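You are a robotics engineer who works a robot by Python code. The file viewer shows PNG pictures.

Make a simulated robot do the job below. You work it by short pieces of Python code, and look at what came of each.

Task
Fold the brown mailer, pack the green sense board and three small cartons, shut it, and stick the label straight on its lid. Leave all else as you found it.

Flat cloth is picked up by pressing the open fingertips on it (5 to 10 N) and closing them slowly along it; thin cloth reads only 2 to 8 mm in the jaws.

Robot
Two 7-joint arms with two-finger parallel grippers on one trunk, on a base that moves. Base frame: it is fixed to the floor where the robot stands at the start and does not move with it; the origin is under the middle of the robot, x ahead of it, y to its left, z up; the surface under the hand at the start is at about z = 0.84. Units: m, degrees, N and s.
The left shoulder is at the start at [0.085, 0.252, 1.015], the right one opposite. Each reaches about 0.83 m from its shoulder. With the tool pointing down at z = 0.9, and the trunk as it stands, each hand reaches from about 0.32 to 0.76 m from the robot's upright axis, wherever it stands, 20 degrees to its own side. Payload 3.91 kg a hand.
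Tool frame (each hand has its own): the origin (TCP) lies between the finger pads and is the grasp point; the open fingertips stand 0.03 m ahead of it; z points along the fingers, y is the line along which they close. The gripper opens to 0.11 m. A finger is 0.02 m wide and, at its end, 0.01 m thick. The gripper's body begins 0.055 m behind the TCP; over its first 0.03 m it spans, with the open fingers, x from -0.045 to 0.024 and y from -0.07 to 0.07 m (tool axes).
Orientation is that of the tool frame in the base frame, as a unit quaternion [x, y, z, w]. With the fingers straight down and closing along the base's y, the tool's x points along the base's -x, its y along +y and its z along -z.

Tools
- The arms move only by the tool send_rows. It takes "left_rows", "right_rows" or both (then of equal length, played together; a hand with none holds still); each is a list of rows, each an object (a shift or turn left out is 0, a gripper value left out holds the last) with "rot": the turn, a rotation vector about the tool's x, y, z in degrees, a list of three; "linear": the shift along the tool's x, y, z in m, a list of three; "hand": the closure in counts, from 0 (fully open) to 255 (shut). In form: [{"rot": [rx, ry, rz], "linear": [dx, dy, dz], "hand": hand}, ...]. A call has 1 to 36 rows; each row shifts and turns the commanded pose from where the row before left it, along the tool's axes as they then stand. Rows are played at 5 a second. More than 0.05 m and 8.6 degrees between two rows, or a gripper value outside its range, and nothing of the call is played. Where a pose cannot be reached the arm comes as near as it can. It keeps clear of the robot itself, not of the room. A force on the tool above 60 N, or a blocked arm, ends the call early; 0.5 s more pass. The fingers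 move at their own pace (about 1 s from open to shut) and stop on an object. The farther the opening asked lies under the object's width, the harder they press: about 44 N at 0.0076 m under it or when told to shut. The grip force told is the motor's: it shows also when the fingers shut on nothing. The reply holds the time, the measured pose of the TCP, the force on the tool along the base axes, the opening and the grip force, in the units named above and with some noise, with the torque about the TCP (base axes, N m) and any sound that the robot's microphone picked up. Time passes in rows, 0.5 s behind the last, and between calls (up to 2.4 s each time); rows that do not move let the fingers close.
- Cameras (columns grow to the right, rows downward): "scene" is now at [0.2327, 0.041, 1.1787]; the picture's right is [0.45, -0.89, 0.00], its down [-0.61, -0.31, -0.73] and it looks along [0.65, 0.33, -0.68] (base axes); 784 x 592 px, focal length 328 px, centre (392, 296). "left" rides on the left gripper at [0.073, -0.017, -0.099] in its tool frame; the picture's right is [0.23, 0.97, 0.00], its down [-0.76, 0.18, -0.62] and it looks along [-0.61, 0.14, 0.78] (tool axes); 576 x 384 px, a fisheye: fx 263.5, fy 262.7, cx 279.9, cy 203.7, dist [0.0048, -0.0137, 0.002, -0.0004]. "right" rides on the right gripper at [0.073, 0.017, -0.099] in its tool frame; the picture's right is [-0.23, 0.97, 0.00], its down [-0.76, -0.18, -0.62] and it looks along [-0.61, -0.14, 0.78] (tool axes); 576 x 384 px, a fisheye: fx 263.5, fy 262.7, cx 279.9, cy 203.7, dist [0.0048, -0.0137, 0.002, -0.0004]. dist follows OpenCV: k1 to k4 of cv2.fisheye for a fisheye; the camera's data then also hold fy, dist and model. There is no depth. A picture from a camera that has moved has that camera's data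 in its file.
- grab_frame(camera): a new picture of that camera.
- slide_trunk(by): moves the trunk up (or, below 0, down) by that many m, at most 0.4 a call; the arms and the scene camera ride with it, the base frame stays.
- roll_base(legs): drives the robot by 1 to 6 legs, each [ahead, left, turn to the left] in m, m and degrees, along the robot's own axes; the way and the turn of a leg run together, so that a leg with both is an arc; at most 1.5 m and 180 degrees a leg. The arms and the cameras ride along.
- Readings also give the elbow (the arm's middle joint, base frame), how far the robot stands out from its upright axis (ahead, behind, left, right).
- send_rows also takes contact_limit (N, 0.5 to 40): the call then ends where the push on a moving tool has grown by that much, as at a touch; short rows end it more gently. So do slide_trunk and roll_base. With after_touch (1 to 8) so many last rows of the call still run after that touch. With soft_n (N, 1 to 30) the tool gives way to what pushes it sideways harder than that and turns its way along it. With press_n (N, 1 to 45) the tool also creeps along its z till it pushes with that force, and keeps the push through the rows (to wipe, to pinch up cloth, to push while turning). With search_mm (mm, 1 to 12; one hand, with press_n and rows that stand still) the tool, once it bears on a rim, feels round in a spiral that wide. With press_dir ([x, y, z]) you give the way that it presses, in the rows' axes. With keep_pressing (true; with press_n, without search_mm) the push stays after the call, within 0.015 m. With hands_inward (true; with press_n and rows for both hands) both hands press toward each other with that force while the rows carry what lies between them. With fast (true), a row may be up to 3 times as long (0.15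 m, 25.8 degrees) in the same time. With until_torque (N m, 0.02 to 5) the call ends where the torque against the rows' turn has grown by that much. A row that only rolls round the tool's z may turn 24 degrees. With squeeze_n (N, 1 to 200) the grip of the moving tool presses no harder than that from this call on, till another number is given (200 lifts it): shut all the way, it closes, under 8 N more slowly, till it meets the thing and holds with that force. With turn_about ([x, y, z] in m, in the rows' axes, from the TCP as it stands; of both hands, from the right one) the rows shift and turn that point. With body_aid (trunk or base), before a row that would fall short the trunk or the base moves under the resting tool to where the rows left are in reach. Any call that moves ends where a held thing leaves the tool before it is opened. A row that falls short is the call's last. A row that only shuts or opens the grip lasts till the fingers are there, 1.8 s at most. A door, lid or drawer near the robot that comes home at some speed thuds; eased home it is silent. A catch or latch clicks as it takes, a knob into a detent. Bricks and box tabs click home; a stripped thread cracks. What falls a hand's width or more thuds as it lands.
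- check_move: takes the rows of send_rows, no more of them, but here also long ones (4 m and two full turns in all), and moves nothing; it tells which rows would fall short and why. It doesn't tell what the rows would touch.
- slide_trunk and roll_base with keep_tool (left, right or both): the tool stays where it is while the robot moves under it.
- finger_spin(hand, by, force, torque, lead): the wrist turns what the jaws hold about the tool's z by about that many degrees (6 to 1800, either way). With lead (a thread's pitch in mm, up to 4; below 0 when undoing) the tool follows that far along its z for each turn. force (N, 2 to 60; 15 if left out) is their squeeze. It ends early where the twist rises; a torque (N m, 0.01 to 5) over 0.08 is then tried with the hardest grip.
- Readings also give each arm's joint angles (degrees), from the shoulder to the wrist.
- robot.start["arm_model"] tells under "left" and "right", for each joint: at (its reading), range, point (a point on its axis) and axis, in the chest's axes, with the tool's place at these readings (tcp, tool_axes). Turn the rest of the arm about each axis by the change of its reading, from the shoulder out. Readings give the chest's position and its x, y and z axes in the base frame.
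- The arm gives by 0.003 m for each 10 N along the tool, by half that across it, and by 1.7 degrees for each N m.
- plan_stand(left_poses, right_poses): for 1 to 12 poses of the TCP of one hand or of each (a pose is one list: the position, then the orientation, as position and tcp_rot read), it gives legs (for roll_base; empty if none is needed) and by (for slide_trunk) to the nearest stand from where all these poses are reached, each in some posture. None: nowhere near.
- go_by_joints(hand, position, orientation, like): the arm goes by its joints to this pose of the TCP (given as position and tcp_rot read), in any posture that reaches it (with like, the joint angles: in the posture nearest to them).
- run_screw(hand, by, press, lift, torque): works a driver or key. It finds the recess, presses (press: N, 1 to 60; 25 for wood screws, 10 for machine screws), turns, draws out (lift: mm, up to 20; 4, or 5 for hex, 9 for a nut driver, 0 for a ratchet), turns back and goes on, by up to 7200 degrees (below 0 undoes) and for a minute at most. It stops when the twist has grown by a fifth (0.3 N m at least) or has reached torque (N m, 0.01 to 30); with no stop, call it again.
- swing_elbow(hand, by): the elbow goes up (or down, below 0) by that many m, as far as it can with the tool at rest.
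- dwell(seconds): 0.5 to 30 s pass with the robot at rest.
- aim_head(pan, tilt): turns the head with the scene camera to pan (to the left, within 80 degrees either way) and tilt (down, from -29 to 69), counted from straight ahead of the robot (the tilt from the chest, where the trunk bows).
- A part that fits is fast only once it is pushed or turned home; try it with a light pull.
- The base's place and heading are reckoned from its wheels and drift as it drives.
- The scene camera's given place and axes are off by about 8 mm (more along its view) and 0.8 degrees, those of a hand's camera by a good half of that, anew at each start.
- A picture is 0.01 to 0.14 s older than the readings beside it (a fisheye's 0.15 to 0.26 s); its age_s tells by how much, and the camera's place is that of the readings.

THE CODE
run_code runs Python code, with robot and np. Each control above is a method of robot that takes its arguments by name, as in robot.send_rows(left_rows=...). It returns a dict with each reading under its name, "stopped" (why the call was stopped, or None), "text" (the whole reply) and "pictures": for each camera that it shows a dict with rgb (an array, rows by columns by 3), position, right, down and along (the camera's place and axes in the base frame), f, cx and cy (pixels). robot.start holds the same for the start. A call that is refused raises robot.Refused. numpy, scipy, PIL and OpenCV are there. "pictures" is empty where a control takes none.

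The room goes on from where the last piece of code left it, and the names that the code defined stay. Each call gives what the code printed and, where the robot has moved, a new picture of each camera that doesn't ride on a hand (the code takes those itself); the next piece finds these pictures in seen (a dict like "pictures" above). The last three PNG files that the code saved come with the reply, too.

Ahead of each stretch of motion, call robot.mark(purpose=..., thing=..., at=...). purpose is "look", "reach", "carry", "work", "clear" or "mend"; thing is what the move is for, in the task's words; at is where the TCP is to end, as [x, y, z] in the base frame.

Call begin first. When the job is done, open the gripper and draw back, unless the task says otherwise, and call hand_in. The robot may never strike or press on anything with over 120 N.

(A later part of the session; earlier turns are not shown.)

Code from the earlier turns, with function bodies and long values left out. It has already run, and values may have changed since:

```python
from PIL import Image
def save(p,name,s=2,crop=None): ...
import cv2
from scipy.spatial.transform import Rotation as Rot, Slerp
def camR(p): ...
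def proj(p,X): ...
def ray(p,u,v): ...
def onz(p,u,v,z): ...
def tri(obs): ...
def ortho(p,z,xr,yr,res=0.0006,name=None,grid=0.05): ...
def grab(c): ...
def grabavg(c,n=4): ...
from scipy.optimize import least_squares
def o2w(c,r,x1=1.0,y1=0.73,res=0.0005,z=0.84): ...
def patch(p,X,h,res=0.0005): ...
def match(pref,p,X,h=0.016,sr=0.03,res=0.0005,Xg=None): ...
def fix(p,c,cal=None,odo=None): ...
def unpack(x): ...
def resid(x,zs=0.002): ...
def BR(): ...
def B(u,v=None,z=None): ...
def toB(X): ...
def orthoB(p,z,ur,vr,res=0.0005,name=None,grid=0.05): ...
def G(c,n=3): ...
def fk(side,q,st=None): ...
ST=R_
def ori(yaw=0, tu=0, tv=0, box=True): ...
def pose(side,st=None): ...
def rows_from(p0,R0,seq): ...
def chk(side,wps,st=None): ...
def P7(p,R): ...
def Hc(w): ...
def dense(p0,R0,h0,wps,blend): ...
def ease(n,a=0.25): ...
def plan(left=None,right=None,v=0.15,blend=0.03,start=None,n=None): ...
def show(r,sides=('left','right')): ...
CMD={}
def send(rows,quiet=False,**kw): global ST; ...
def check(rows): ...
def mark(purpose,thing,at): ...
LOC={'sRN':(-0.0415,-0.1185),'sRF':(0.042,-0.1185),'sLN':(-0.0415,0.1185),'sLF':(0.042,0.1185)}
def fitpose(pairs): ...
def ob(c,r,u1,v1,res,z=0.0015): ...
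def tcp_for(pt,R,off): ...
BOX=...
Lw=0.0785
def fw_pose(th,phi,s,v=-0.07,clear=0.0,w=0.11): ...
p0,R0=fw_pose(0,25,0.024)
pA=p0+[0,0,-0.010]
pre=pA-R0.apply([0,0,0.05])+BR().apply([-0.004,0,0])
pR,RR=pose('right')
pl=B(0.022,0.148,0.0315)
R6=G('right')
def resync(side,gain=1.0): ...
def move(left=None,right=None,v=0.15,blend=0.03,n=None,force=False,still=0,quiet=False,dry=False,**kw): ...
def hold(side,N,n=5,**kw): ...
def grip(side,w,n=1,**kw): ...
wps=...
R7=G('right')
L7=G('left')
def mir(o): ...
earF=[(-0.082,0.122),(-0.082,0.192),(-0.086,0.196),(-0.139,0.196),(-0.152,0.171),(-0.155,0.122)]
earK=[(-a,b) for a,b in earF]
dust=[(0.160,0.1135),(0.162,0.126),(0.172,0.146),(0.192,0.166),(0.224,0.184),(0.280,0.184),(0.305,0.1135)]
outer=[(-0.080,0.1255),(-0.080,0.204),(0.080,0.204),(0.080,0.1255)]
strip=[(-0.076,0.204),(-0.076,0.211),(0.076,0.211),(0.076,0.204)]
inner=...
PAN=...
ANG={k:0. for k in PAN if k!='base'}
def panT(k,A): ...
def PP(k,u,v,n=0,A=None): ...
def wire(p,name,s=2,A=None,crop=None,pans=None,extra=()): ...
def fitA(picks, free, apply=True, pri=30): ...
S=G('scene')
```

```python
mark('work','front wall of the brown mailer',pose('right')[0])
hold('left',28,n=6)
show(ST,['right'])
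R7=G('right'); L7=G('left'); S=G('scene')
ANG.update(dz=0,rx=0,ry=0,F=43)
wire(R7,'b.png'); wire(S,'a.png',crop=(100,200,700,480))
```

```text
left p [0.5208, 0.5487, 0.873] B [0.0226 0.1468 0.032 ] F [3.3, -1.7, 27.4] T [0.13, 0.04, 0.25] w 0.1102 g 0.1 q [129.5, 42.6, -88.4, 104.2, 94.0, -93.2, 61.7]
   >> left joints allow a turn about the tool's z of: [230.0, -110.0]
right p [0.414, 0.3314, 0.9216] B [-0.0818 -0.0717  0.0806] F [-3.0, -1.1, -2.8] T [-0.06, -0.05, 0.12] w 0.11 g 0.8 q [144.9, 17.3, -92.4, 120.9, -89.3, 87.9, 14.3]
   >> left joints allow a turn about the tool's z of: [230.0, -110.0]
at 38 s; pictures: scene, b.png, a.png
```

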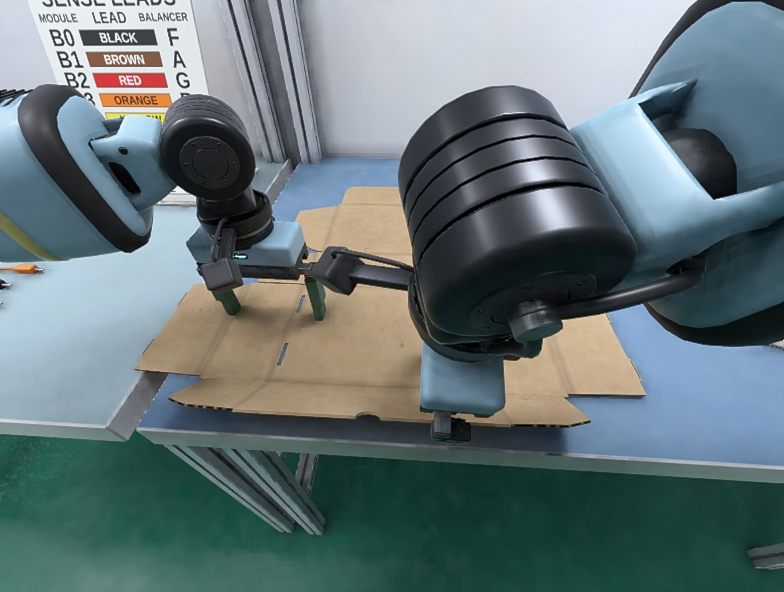

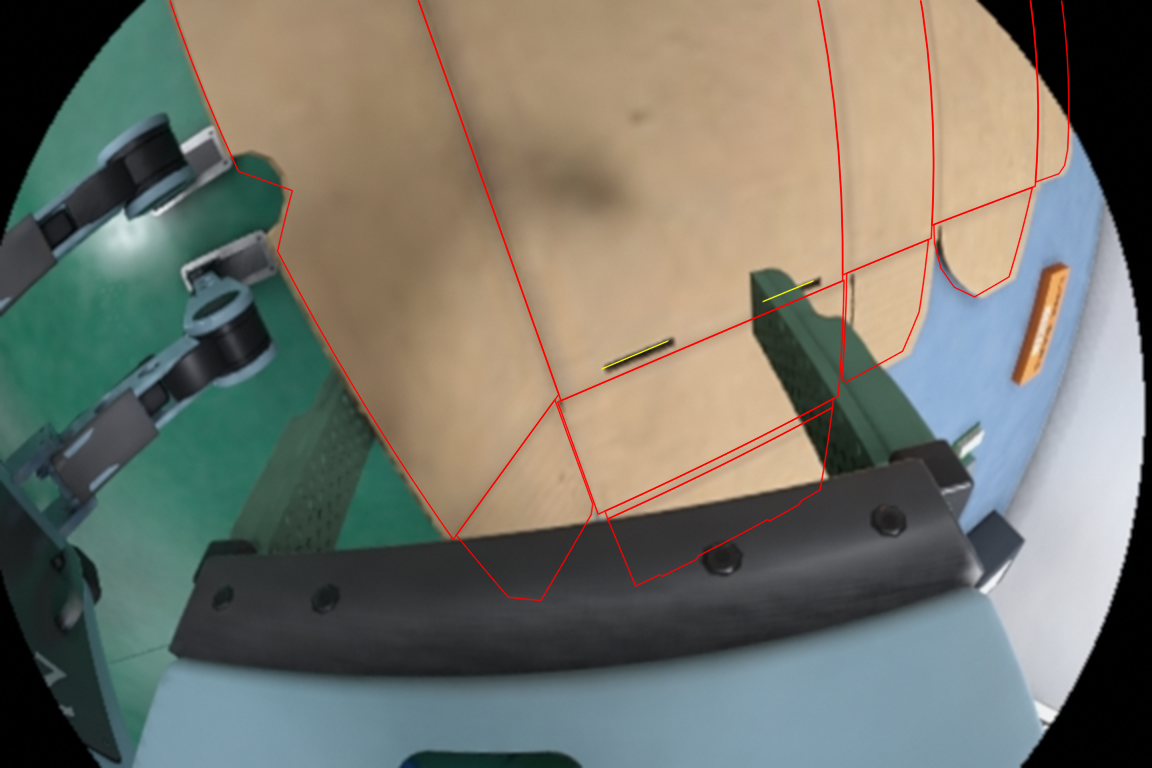

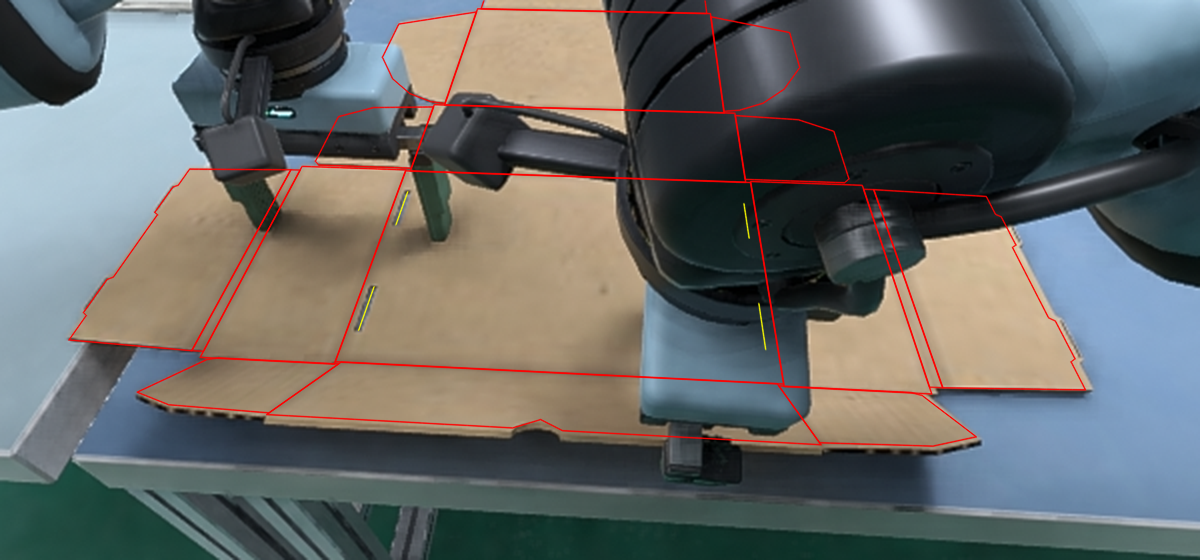

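```python
def rebase():
    global BOX
    c=B(ANG['du']*1e-3,ANG['dv']*1e-3,0); BOX=dict(c=c,yaw=BOX['yaw']+np.radians(ANG['rz'])); ANG.update(du=0,dv=0,rz=0); print('BOX',BOX['c'],np.degrees(BOX['yaw']))
rebase(); resync('right')
def fw_tip(th,r,v=-0.07,w=0.11,phi=0):
    t=np.radians(th); E=B(-0.0785-r*np.cos(t)-0.0015*np.sin(t),v,0.001+r*np.sin(t)-0.0015*np.cos(t)); R=ori(-90,phi,0)
    return tcp_for(E,R,[0,-w/2,0.03]),R
wps=[fw_pose(th,np.interp(th,[40,88],[18,0]),np.interp(th,[40,60,90],[0.013,0.016,0.025])) for th in range(45,91,5)]
wps+=[fw_tip(th,np.interp(th,[90,125],[0.0535,0.06])) for th in range(95,126,5)]
mark('work','front wall of the brown mailer',wps[-1][0])
move(right=wps,v=0.06,blend=0.005,still=4); show(ST,['left'])
ANG['F']=125
R7=G('right'); S=G('scene'); wire(R7,'b.png'); wire(S,'a.png',crop=(100,200,700,480))
```

```text
BOX [0.5034 0.401  0.841 ] 1.8777689856169368
right p [0.515, 0.3299, 0.9234] B [ 0.0093 -0.0714  0.0824] F [-2.9, 1.1, 1.4] T [-0.03, 0.17, 0.0] w 0.11 g 0.3 q [138.6, 14.5, -91.4, 88.3, -76.2, 92.6, -17.4]
   >> right joints allow a turn about the tool's z of: [210.0, -150.0]
   err right [-0.4 -1.4  1.4] mm [ 0.1  0.6 -0.4]
left p [0.5207, 0.5486, 0.8729] B [0.0222 0.147  0.0319] F [4.4, -2.3, 26.3] T [0.14, 0.06, 0.21] w 0.1102 g 0.1 q [129.8, 42.5, -88.4, 104.2, 94.1, -93.5, 61.8]
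   >> right joints allow a turn about the tool's z of: [210.0, -150.0]
at 42 s; pictures: scene, b.png, a.png
```

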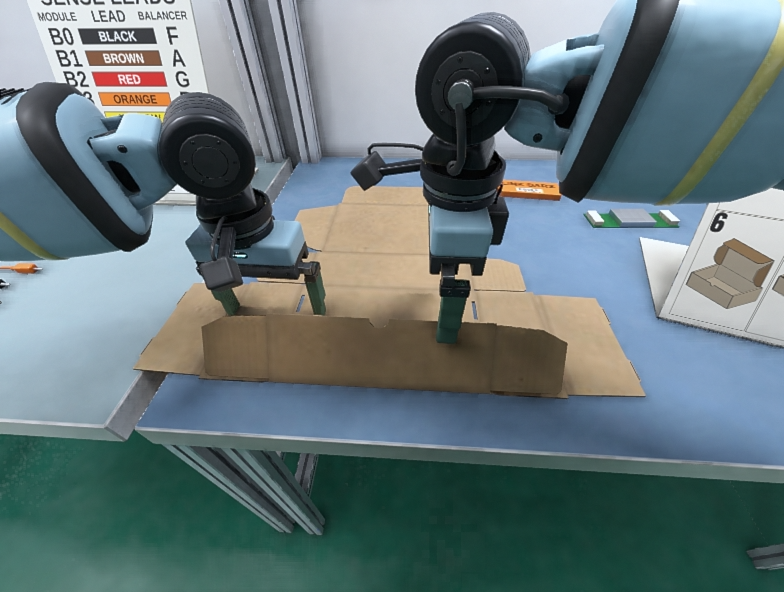

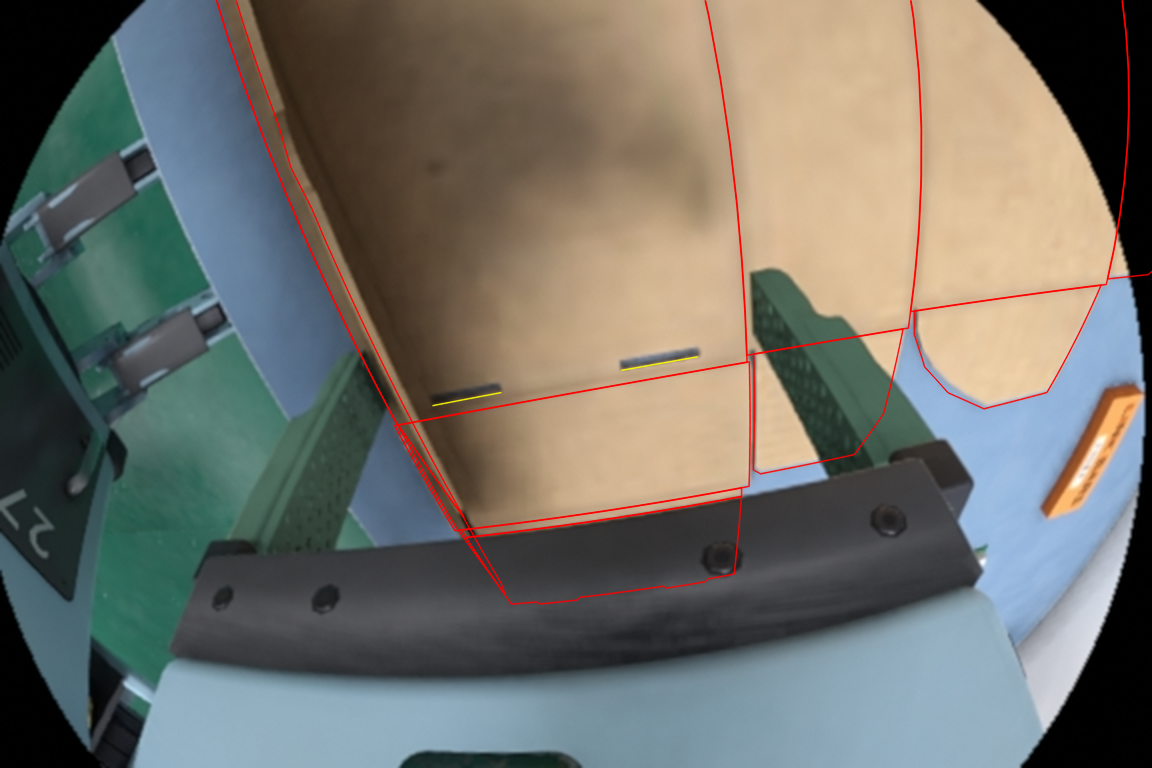

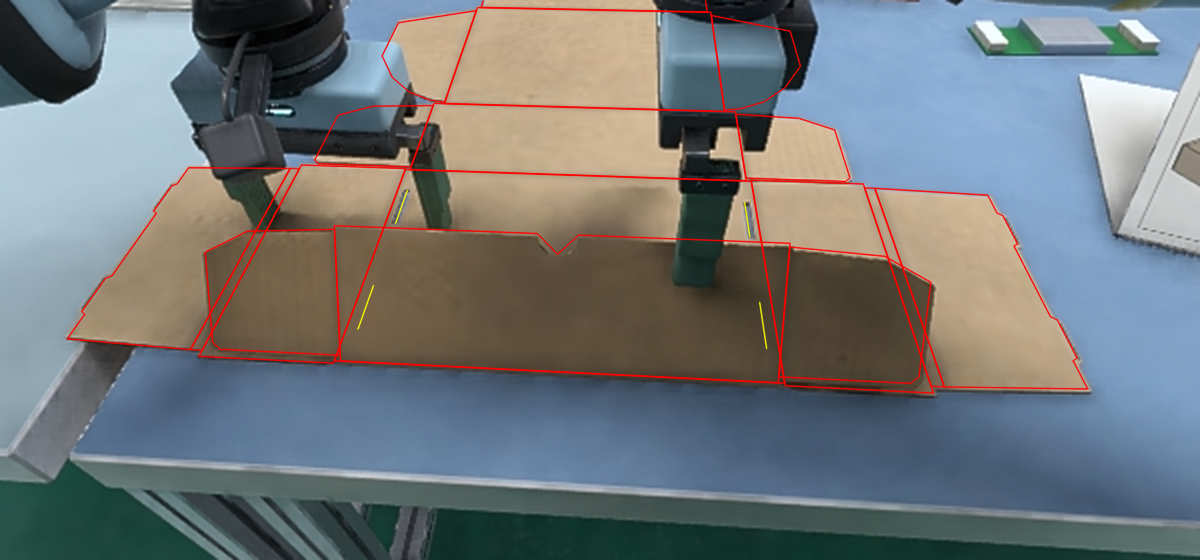

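```python
pg=B(-0.0785,-0.07,0.066)
mark('reach','front wall of the brown mailer',pg)
move(right=[(B(-0.03,-0.07,0.078),ori(-90)),(pg,ori(-90))],v=0.08,still=2)
ANG['F']=90
R7=G('right'); S=G('scene'); wire(R7,'b.png'); wire(S,'a.png',crop=(100,200,700,480))
```

```text
right p [0.4299, 0.3281, 0.9073] B [-0.0758 -0.0704  0.0663] F [0.4, -0.9, -0.2] T [-0.01, 0.0, -0.02] w 0.11 g 0.1 q [140.3, 18.3, -91.5, 108.2, -75.2, 88.6, -1.9]
   >> right joints allow a turn about the tool's z of: [190.0, -170.0]
   err right [ 2.7 -0.4  0.3] mm [ 0.1 -0.1 -0.3]
at 45 s; pictures: scene, b.png, a.png
```

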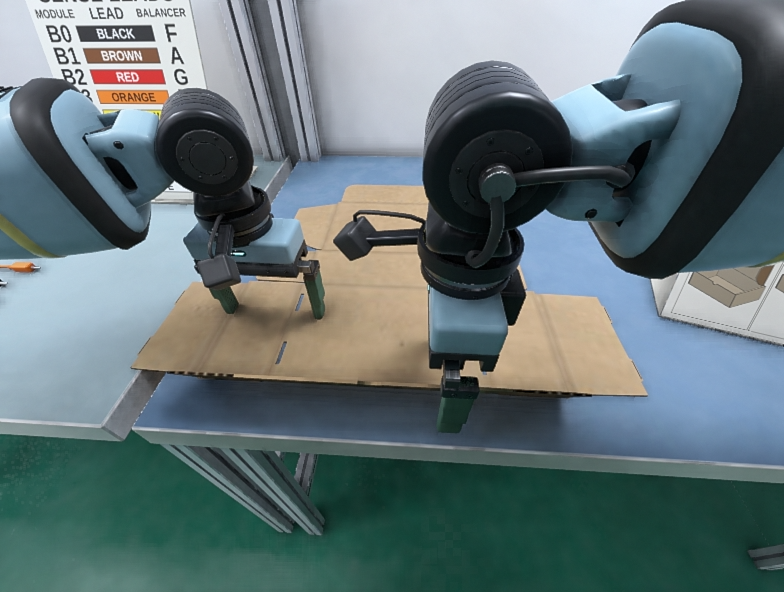

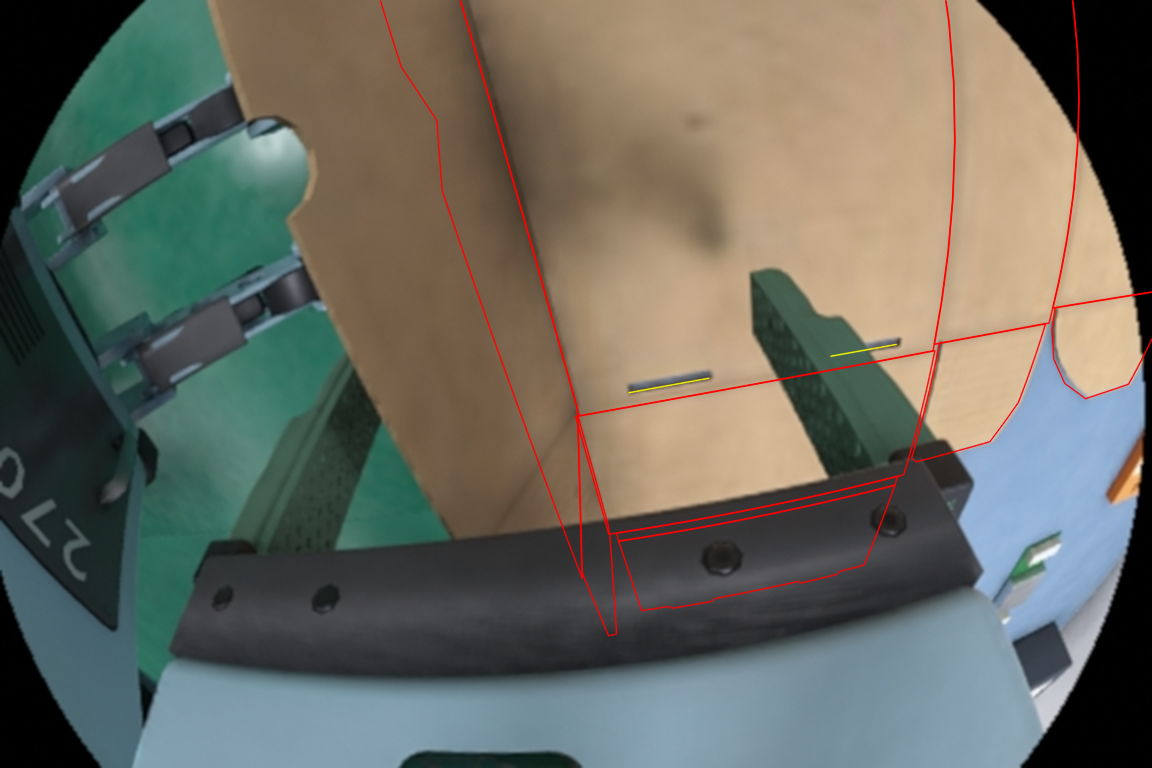

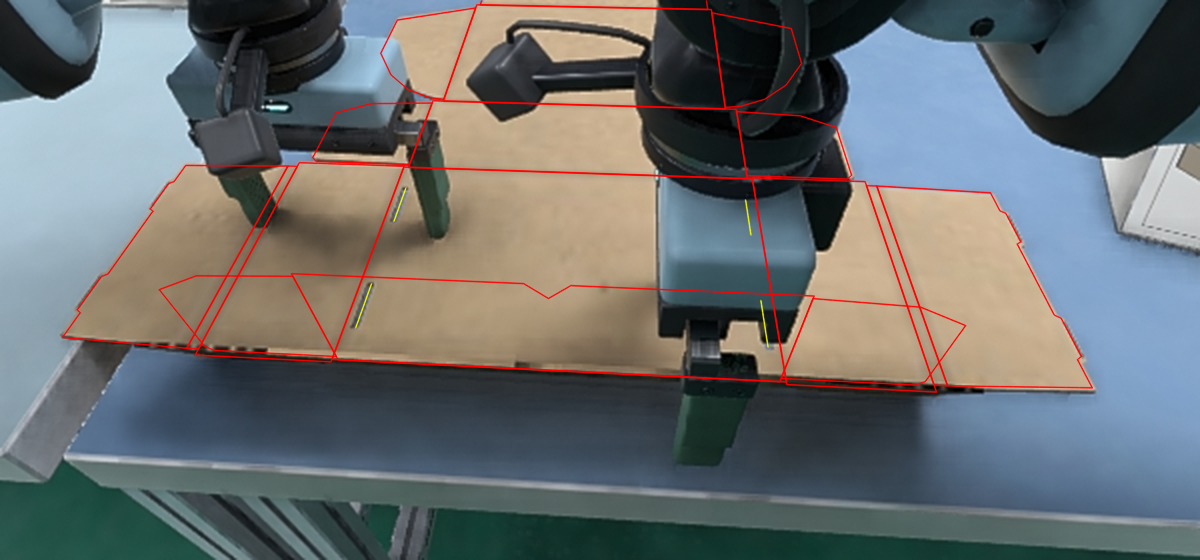

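```python
ANG['F']=60
fitA([(R7,'F',-0.157,-0.011,288,220),(R7,'F',-0.157,0.011,247,120),(R7,'base',-0.0415,-0.1185,670,382),(R7,'base',0.080,-0.122,938,343)],['F','du','dv'],apply=False)
for i in range(2):
    R8=G('right',2); print(np.abs(R8['rgb'].astype(float)-R7['rgb']).mean())
save(R8,'a.png',2)
```

```text
{'F': 63.6, 'du': 0.6, 'dv': 3.0} res px [0.  0.9 1.7 2.8]
6.390555676118828
5.669689790702161
at 45 s; pictures: a.png
```

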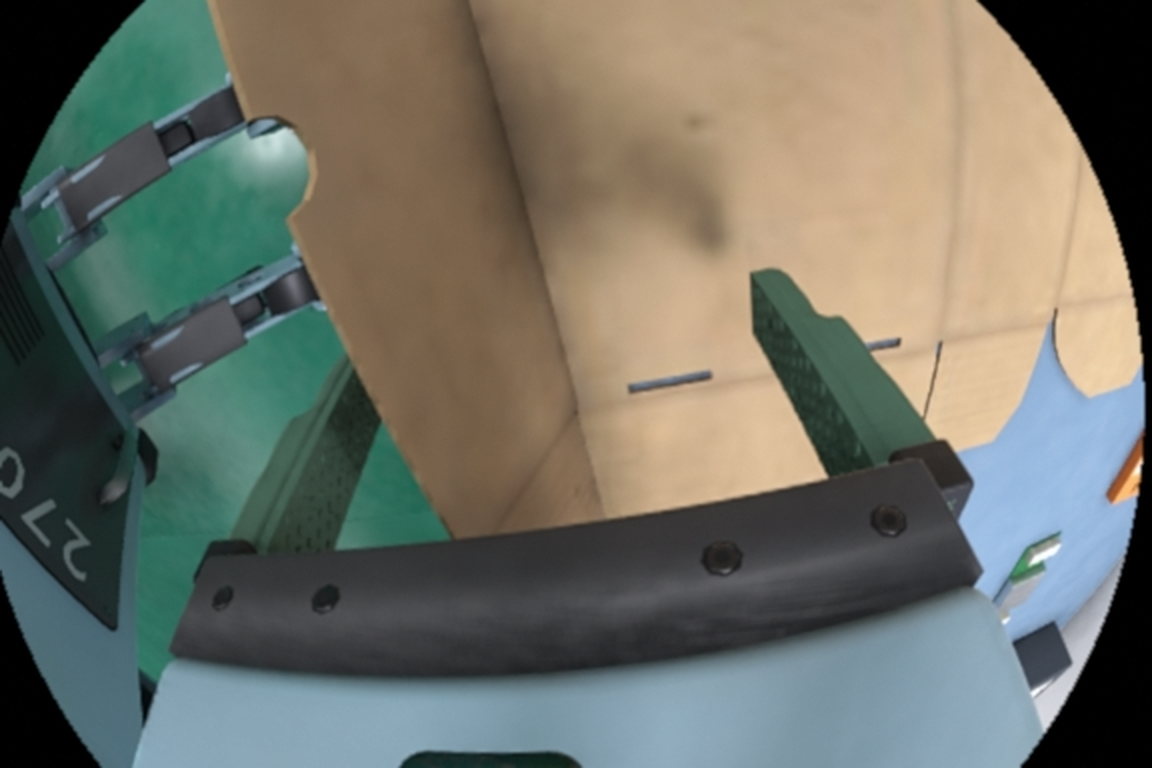

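```python
ANG.update(F=63.6,du=0.3,dv=1.5); rebase()
wps=[fw_pose(th,0,0.025) for th in range(65,91,5)]
wps+=[fw_tip(th,np.interp(th,[90,125],[0.0535,0.06])) for th in range(95,166,5)]
mark('work','front wall of the brown mailer',wps[-1][0])
move(right=wps,v=0.09,blend=0.008,still=4)
ANG['F']=165
R7=G('right'); wire(R7,'a.png')
wps=[fw_tip(th,0.058) for th in range(160,94,-10)]+[(B(-0.0785,-0.07,0.072),ori(-90))]
mark('reach','front wall of the brown mailer',wps[-1][0])
move(right=wps,v=0.11,blend=0.01,still=2)
ANG['F']=90
R8=G('right'); S=G('scene'); wire(R8,'b.png')
```

```text
BOX [0.5036 0.4025 0.841 ] 1.8777689856169368
right p [0.5391, 0.3353, 0.8931] B [ 0.0333 -0.0683  0.0521] F [-7.3, 1.3, 9.3] T [-0.02, 0.76, -0.01] w 0.11 g 0.6 q [135.7, 12.2, -92.8, 82.1, -78.1, 91.5, -22.2]
   >> right joints allow a turn about the tool's z of: [220.0, -150.0]
   err right [-0.8  1.7  4.1] mm [0.1 1.5 0.4]
right p [0.4268, 0.3322, 0.9111] B [-0.0791 -0.0677  0.0701] F [-0.2, -0.8, -0.2] T [0.01, 0.01, -0.01] w 0.11 g 0.0 q [139.6, 17.7, -90.6, 108.5, -76.2, 89.4, -0.8]
   >> right joints allow a turn about the tool's z of: [180.0, -170.0]
   err right [-0.6  2.3 -1.9] mm [-0.1 -0.7 -0.3]
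at 51 s; pictures: scene, a.png, b.png
```

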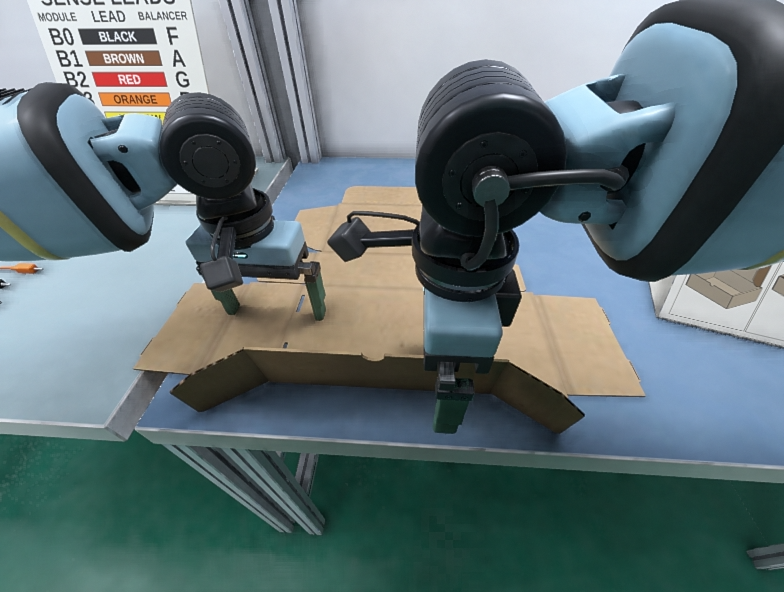

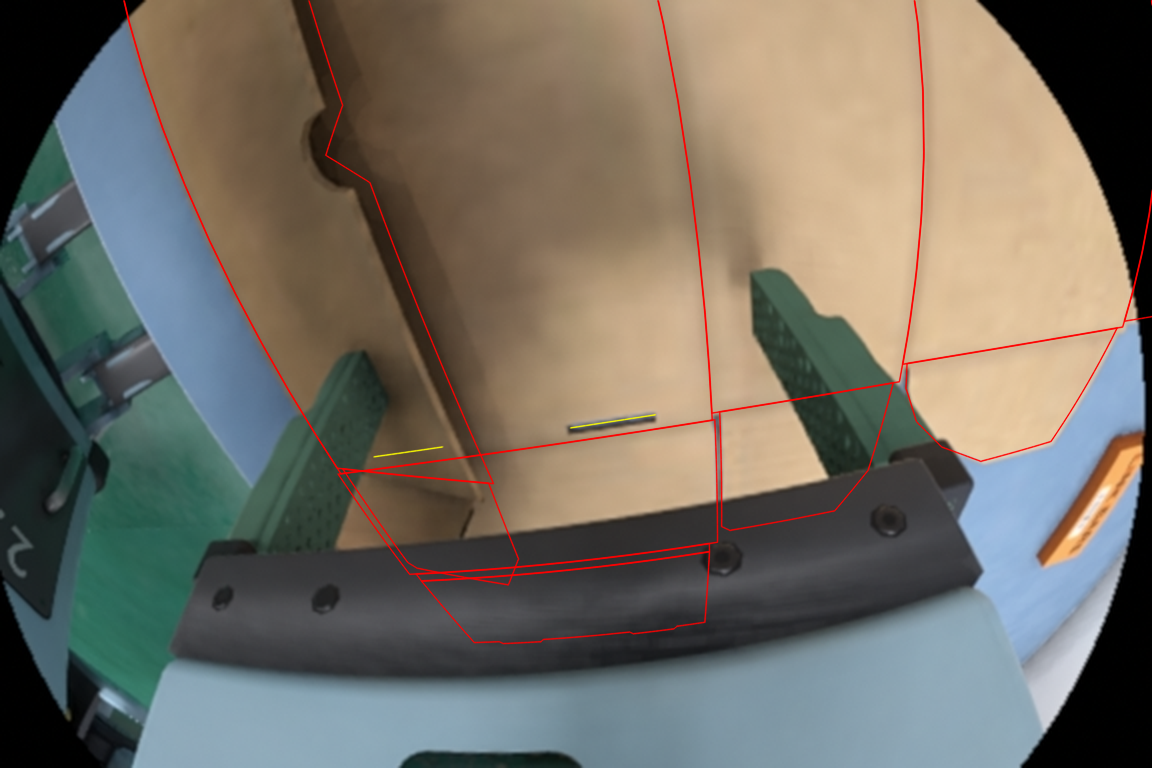

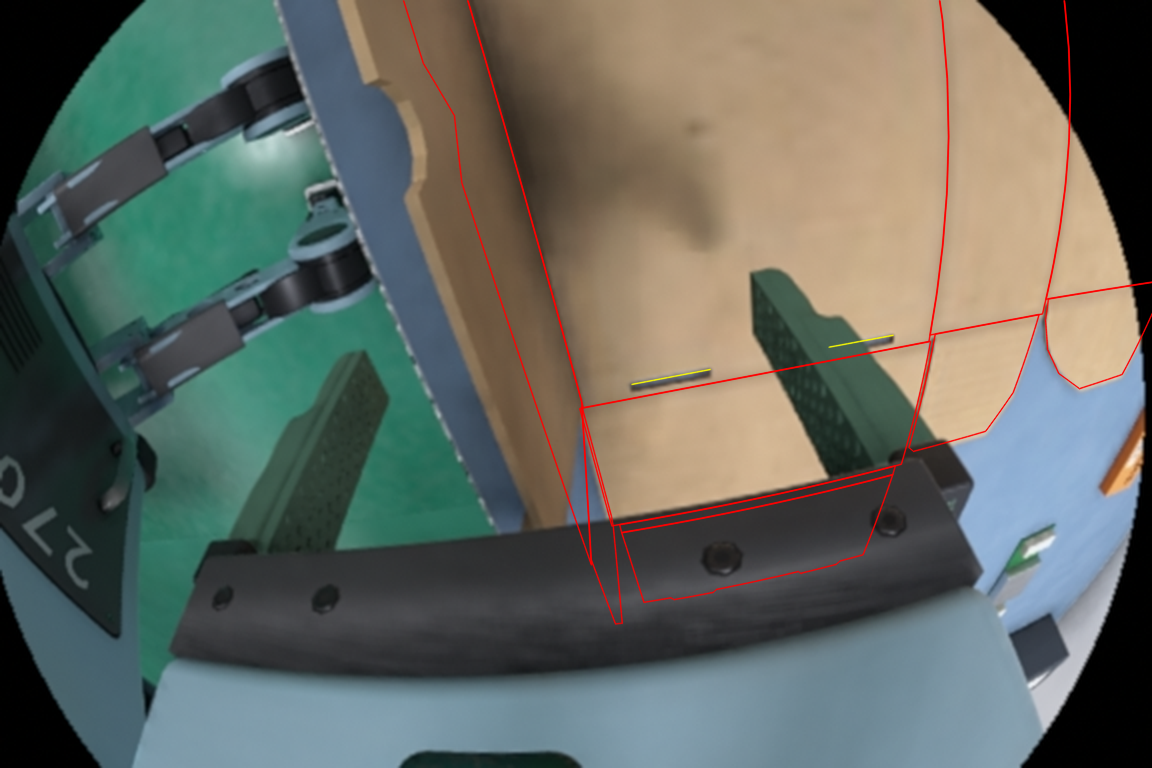

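```python
ANG.update(F=82,FL=-35,FR=-35)
S=G('scene',5); L8=G('left')
save(S,'a.png',4,(140,300,400,450)); save(S,'b.png',4,(400,300,660,450)); save(R7,'c.png',6,(140,180,300,300))
```

```text
at 51 s; pictures: a.png, b.png, c.png
```

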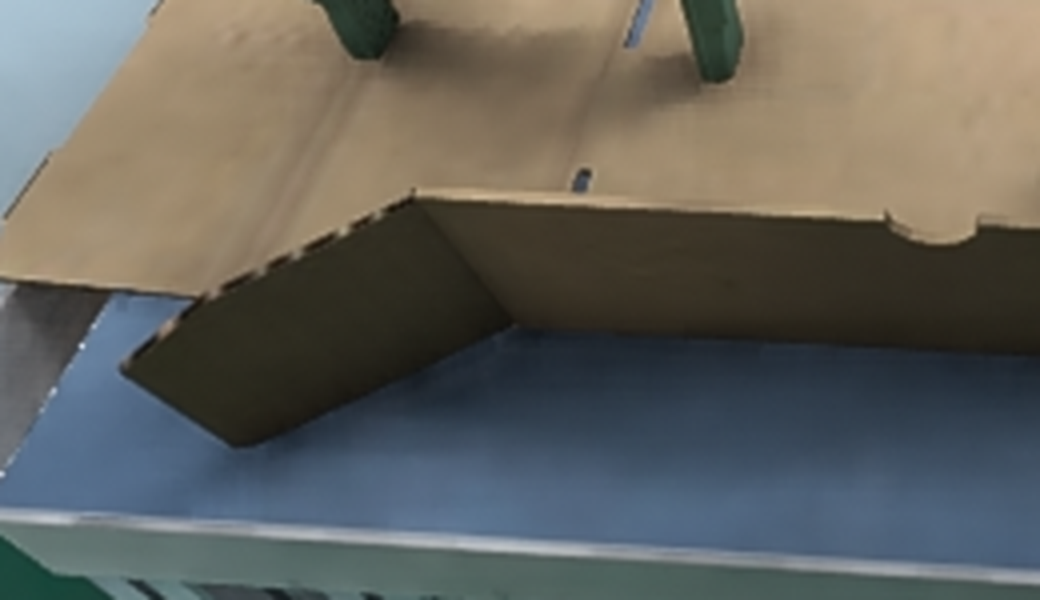

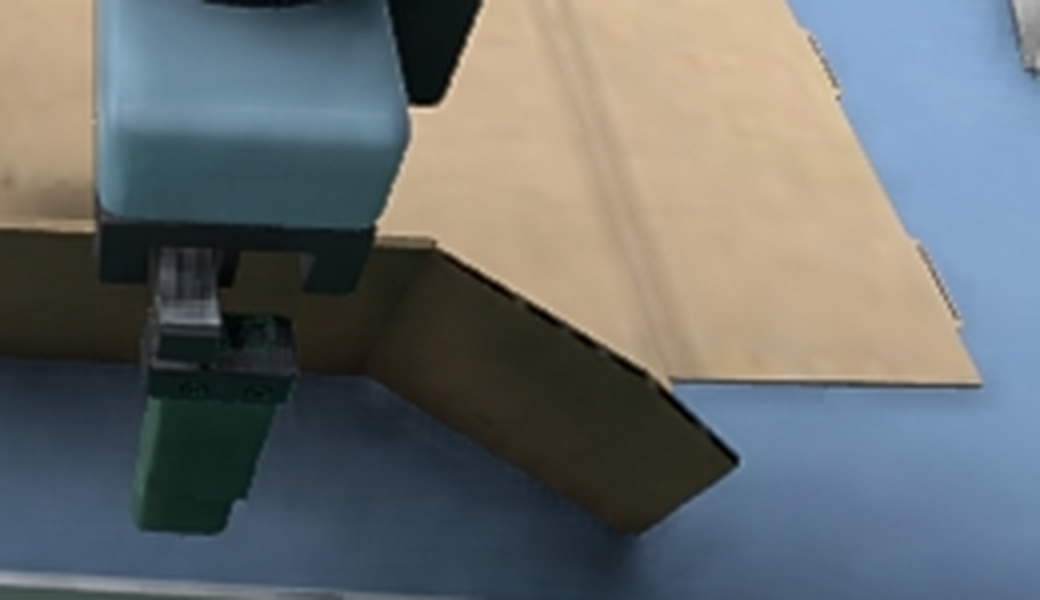

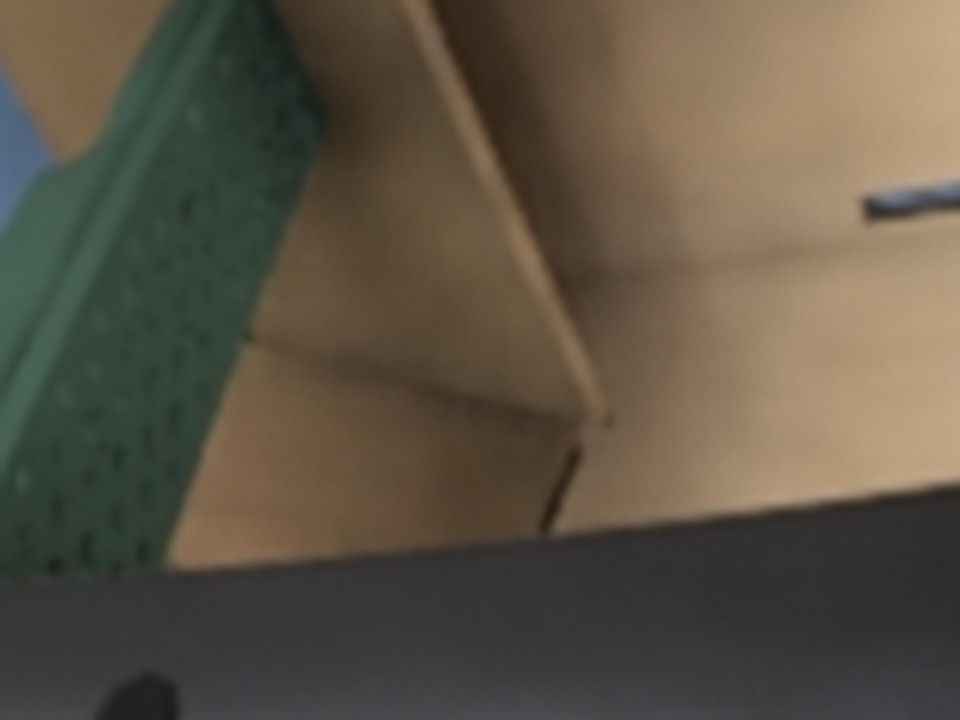

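```python
def cz(c,r,s,x0,y0): return (c/s+x0)*2,(r/s+y0)*2   # crop pixel -> 2x pixel
fitA([(R8,'F',-0.157,-0.011,412,195),(R8,'F',-0.157,0.011,373,82),(R8,'base',-0.0415,-0.1185,671,381),(R8,'base',0.080,-0.122,932,335),
 (S,'F',-0.157,0.122,*cz(414,192,4,140,300)),(S,'FL',-0.139,0.196,*cz(122,369,4,140,300)),(S,'FL',-0.084,0.194,*cz(238,445,4,140,300)),
 (S,'F',-0.157,-0.122,*cz(435,243,4,400,300)),(S,'FR',-0.139,-0.196,*cz(739,461,4,400,300)),(S,'FR',-0.084,-0.194,*cz(632,533,4,400,300))],['F','FL','FR','du','dv','rz'])
print(toB(PP('FL',-0.082,0.192)),toB(PP('FR',-0.082,-0.192)))
wire(S,'a.png',crop=(100,200,700,480))
```

```text
{'F': 83.5, 'FL': -34.4, 'FR': -34.3, 'du': -0.4, 'dv': -0.7, 'rz': -0.2} res px [2.  1.  1.9 1.4 2.7 0.5 1.6 4.  4.1 3.6]
[-0.118   0.1795 -0.    ] [-0.1192 -0.1801 -0.    ]
at 51 s; pictures: a.png
```

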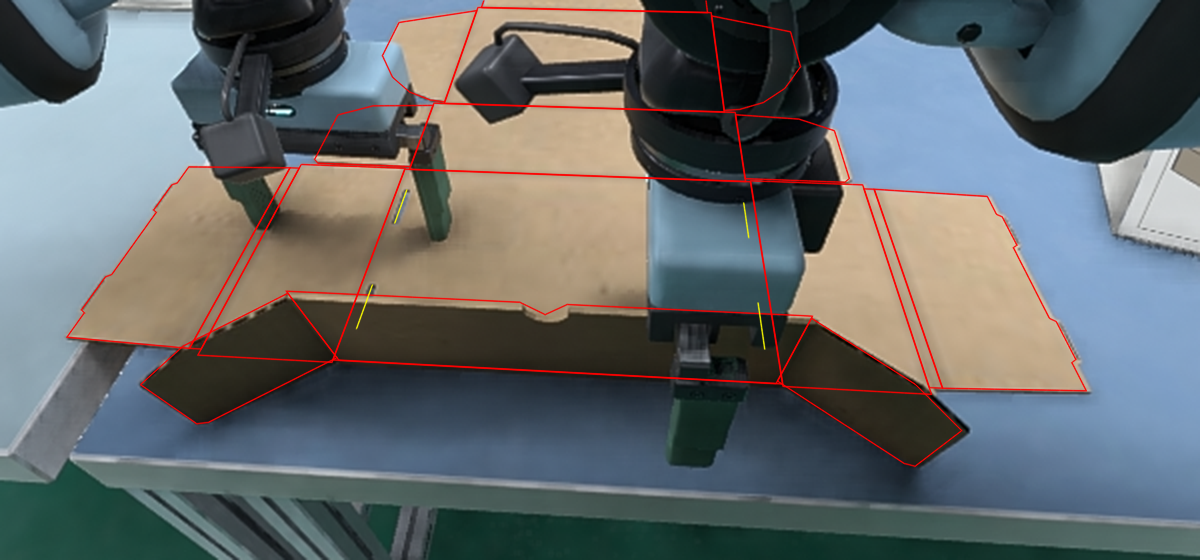

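```python
rebase(); resync('right',0.5); resync('left')
TIP=np.array([0,0,0.03])
RLk=ori(0,20,-45); print(BR().inv().apply(RLk.apply(np.eye(3))))
pre=tcp_for(B(0.25,0.212,0.016),RLk,TIP)
pL,RL=CMD['left']
pg=B(-0.079,-0.068,0.060)
wl=[(pL+[0,0.0,0.05],RL,0),(pre+BR().apply([-0.06,0.02,0.075]),ori(0,12,-28),200),(pre+[0,0,0.03],RLk,255)]
move(left=wl,dry=True)
mark('reach','front wall of the brown mailer',pg)
move(right=[(pg,ori(-90),Hc(0.03))],n=4)
grip('right',0,squeeze_n=30)
mark('reach','side flap of the mailer lid',pre)
move(left=wl,v=0.17)
# roll about the outer edge of the right side flap
def about(p,R,axis_pt,axis,deg):
    Q=Rot.from_rotvec(np.radians(deg)*np.asarray(axis)); return axis_pt+Q.apply(p-axis_pt),Q*R
U=lambda:BR().apply([1,0,0]); V=lambda:BR().apply([0,1,0])
PIN0=CMD['right']
w=about(*PIN0,B(0,-0.288,0),U(),6.0)
move(right=[w],left=[(pre,RLk)],v=0.05)
L9=G('left'); save(L9,'a.png',2)
```

```text
BOX [0.5032 0.4017 0.841 ] 1.6603273046598368
[[-0.9427 -0.1288 -0.3076]
 [ 0.1288  0.7101 -0.6922]
 [ 0.3076 -0.6922 -0.6528]]
14 rows; every row is in reach
right p [0.4283, 0.3308, 0.9006] B [-0.077  -0.0687  0.0596] F [1.1, 0.9, -0.3] T [-0.02, 0.01, 0.03] w 0.0308 g 0.0 q [138.4, 17.9, -91.3, 108.7, -76.8, 88.8, -0.9]
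   >> right joints allow a turn about the tool's z of: [190.0, -170.0]
   err right [ 2.  -0.7 -0.4] mm [-0.   0.2 -0. ]
right p [0.4274, 0.3303, 0.9003] B [-0.0779 -0.0692  0.0593] F [-4.2, 1.8, 0.2] T [0.03, 0.15, 0.02] w 0.0029 g 32.6 q [138.3, 18.0, -91.2, 108.8, -76.6, 88.8, -1.0]
   >> right joints allow a turn about the tool's z of: [190.0, -170.0]
left p [0.7396, 0.6419, 0.8994] B [0.2432 0.2332 0.0584] F [-0.2, 1.1, 0.4] T [0.0, 0.0, -0.01] w 0.0 g 34.4 q [117.9, 33.9, -66.4, 40.6, 114.8, -75.0, 2.3]
   >> left joints allow a turn about the tool's z of: [170.0, -170.0]
   err left [ 2.5  0.4 -7.2] mm [-0.2  0.8 -1. ]
left p [0.737, 0.6401, 0.871] B [0.2406 0.2315 0.03  ] F [-0.4, -0.8, 0.2] T [-0.01, -0.02, 0.01] w 0.0 g 34.3 q [114.3, 35.4, -65.7, 44.3, 114.1, -71.7, 2.4]
right p [0.4291, 0.3244, 0.9234] B [-0.0763 -0.0752  0.0824] F [0.0, -0.3, -0.6] T [-0.15, -0.04, -0.04] w 0.0029 g 26.6 q [138.6, 22.4, -87.3, 111.0, -75.1, 87.1, -2.4]
   >> left joints allow a turn about the tool's z of: [170.0, -170.0] | right joints allow a turn about the tool's z of: [190.0, -170.0]
   err left [-0.2 -1.3 -5.6] mm [ 0.1  0.6 -0.4]
   err right [ 1.9  0.6 -0.1] mm [-0.3  0.   0.2]
at 57 s; pictures: scene, a.png
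```

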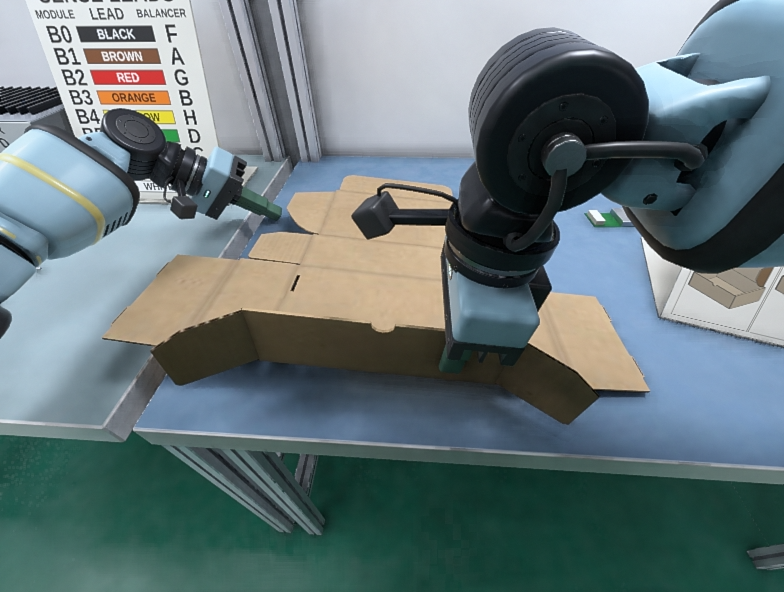

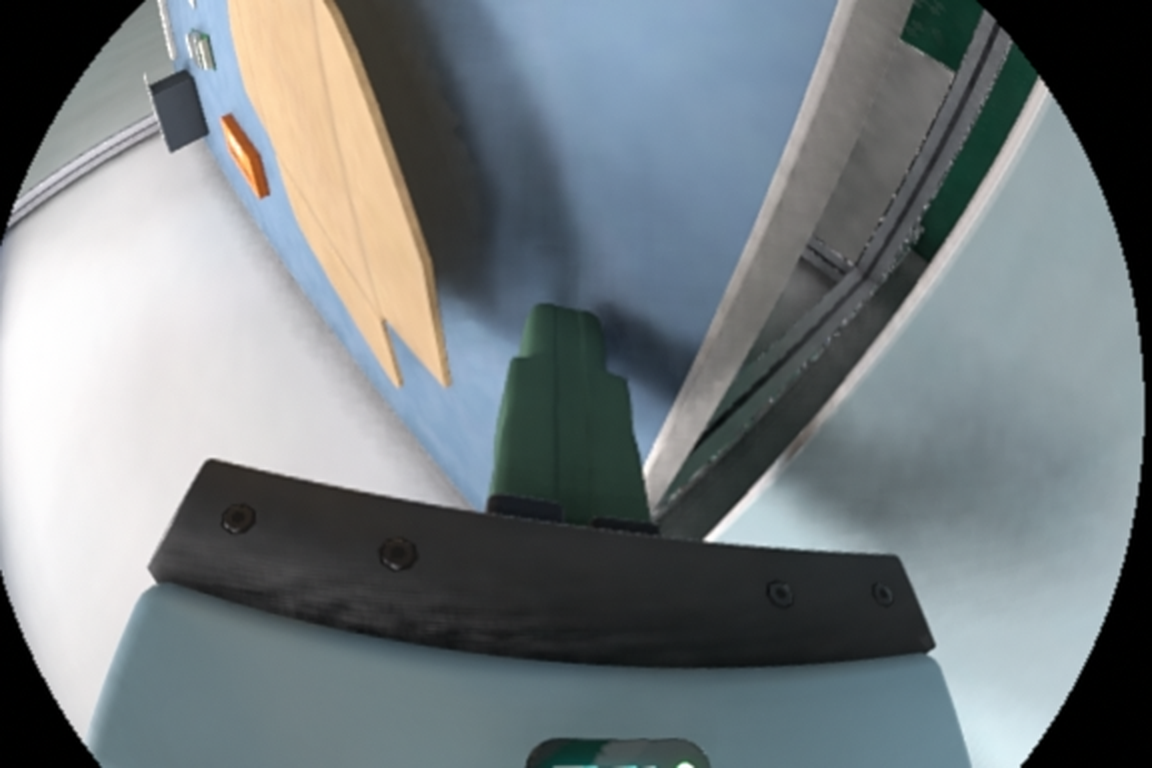

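```python
resync('left')
S=G('scene')
ANG.update(rx=6,dz=30,F=90)
fitA([(L9,'DL',0.280,0.184,448,386),(L9,'DL',0.224,0.184,430,258),(L9,'lid',0.305,0.1135,386,321),(S,'IL',-0.073,0.287,207,675),(S,'IL',0.073,0.287,356,510),(S,'IR',-0.073,-0.287,1299,782),(S,'IR',0.073,-0.287,1192,594),(S,'base',0.042,0.1185,590,567),(S,'DL',0.280,0.184,590,387),(S,'F',-0.157,0.122,486,620)],['du','dv','dz','rx','ry','rz','F'])
print(toB(PP('DL',0.25,0.184)))
wire(S,'a.png',crop=(80,150,700,450)); wire(L9,'b.png')
```

```text
{'du': 1.2, 'dv': -3.9, 'dz': 28.3, 'rx': 5.5, 'ry': 2.8, 'rz': 0.7, 'F': 85.1} res px [2.  1.8 4.8 1.5 0.7 0.5 1.6 1.9 1.2 0.6]
[0.2491 0.1828 0.035 ]
at 57 s; pictures: a.png, b.png
```

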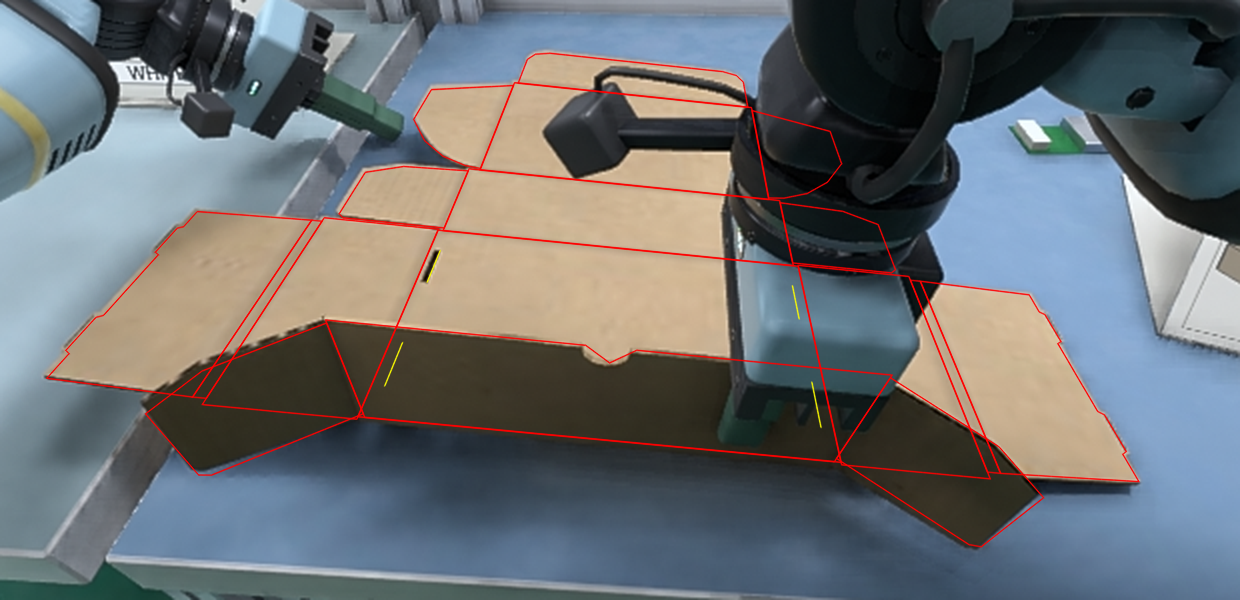

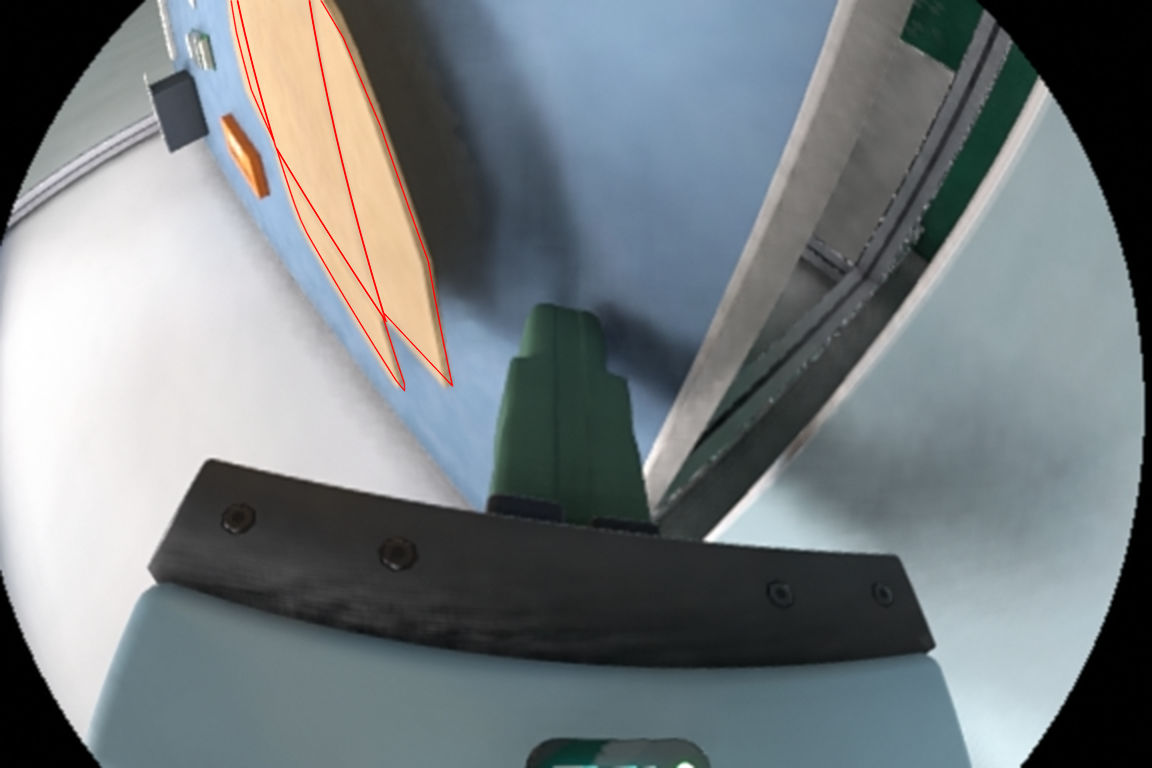

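```python
ins=tcp_for(B(0.255,0.158,0.015),RLk,TIP)
mark('reach','side flap of the mailer lid',ins)
w=about(*PIN0,B(0,-0.288,0),U(),9.5)
move(right=[w],left=[(CMD['left'][0]+[0,0,0.004],RLk),(ins,RLk)],v=0.05,blend=0.005)
L9=G('left'); save(L9,'a.png',1.5)
def kb(th,v=0.155,rho=0.167):
    t=np.radians(th)
    return tcp_for(B(0.079+rho*np.cos(t)+0.016*np.sin(t)+0.013,v,0.001+rho*np.sin(t)-0.016*np.cos(t)-0.027),RLk,TIP),RLk
mark('carry','brown mailer blank',PIN0[0])
move(right=[(PIN0[0]+[0,0,0.0005],PIN0[1])],left=[kb(22)],v=0.06)
L10=G('left'); save(L10,'b.png',1.5)
```

```text
left p [0.7444, 0.5872, 0.8756] B [0.2464 0.1784 0.0346] F [-0.6, 0.6, 1.4] T [-0.01, 0.01, -0.02] w 0.0 g 34.0 q [115.4, 32.6, -69.3, 48.2, 114.0, -66.6, 7.7]
right p [0.4273, 0.317, 0.9364] B [-0.0784 -0.0825  0.0954] F [0.2, -0.1, -0.5] T [-0.15, -0.1, 0.11] w 0.0029 g 26.8 q [138.4, 25.6, -85.1, 112.5, -74.0, 85.8, -3.6]
   >> left joints allow a turn about the tool's z of: [180.0, -170.0] | right joints allow a turn about the tool's z of: [190.0, -170.0]
   err left [ 0.7 -0.4  0. ] mm [ 0.1  0.  -0.4]
   err right [-0.1 -1.4  0.1] mm [-0.2  0.   0.3]
left p [0.7421, 0.5849, 0.8813] B [0.2441 0.1762 0.0403] F [0.3, 2.4, -0.4] T [-0.03, 0.02, -0.04] w 0.0 g 33.9 q [115.7, 33.5, -69.4, 50.6, 113.4, -65.9, 9.9]
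right p [0.4274, 0.3305, 0.9011] B [-0.0779 -0.069   0.0601] F [0.7, -1.2, 0.3] T [0.01, -0.03, -0.33] w 0.0029 g 26.8 q [138.0, 18.2, -90.4, 109.2, -77.1, 89.3, 0.1]
   >> left joints allow a turn about the tool's z of: [180.0, -170.0] | right joints allow a turn about the tool's z of: [190.0, -170.0]
   err left [ 0.5  0.4 -1. ] mm [-0.  -0.1  0.3]
   err right [ 0.4 -0.8 -0.3] mm [ 0.  -0.1 -0.7]
at 62 s; pictures: scene, a.png, b.png
```

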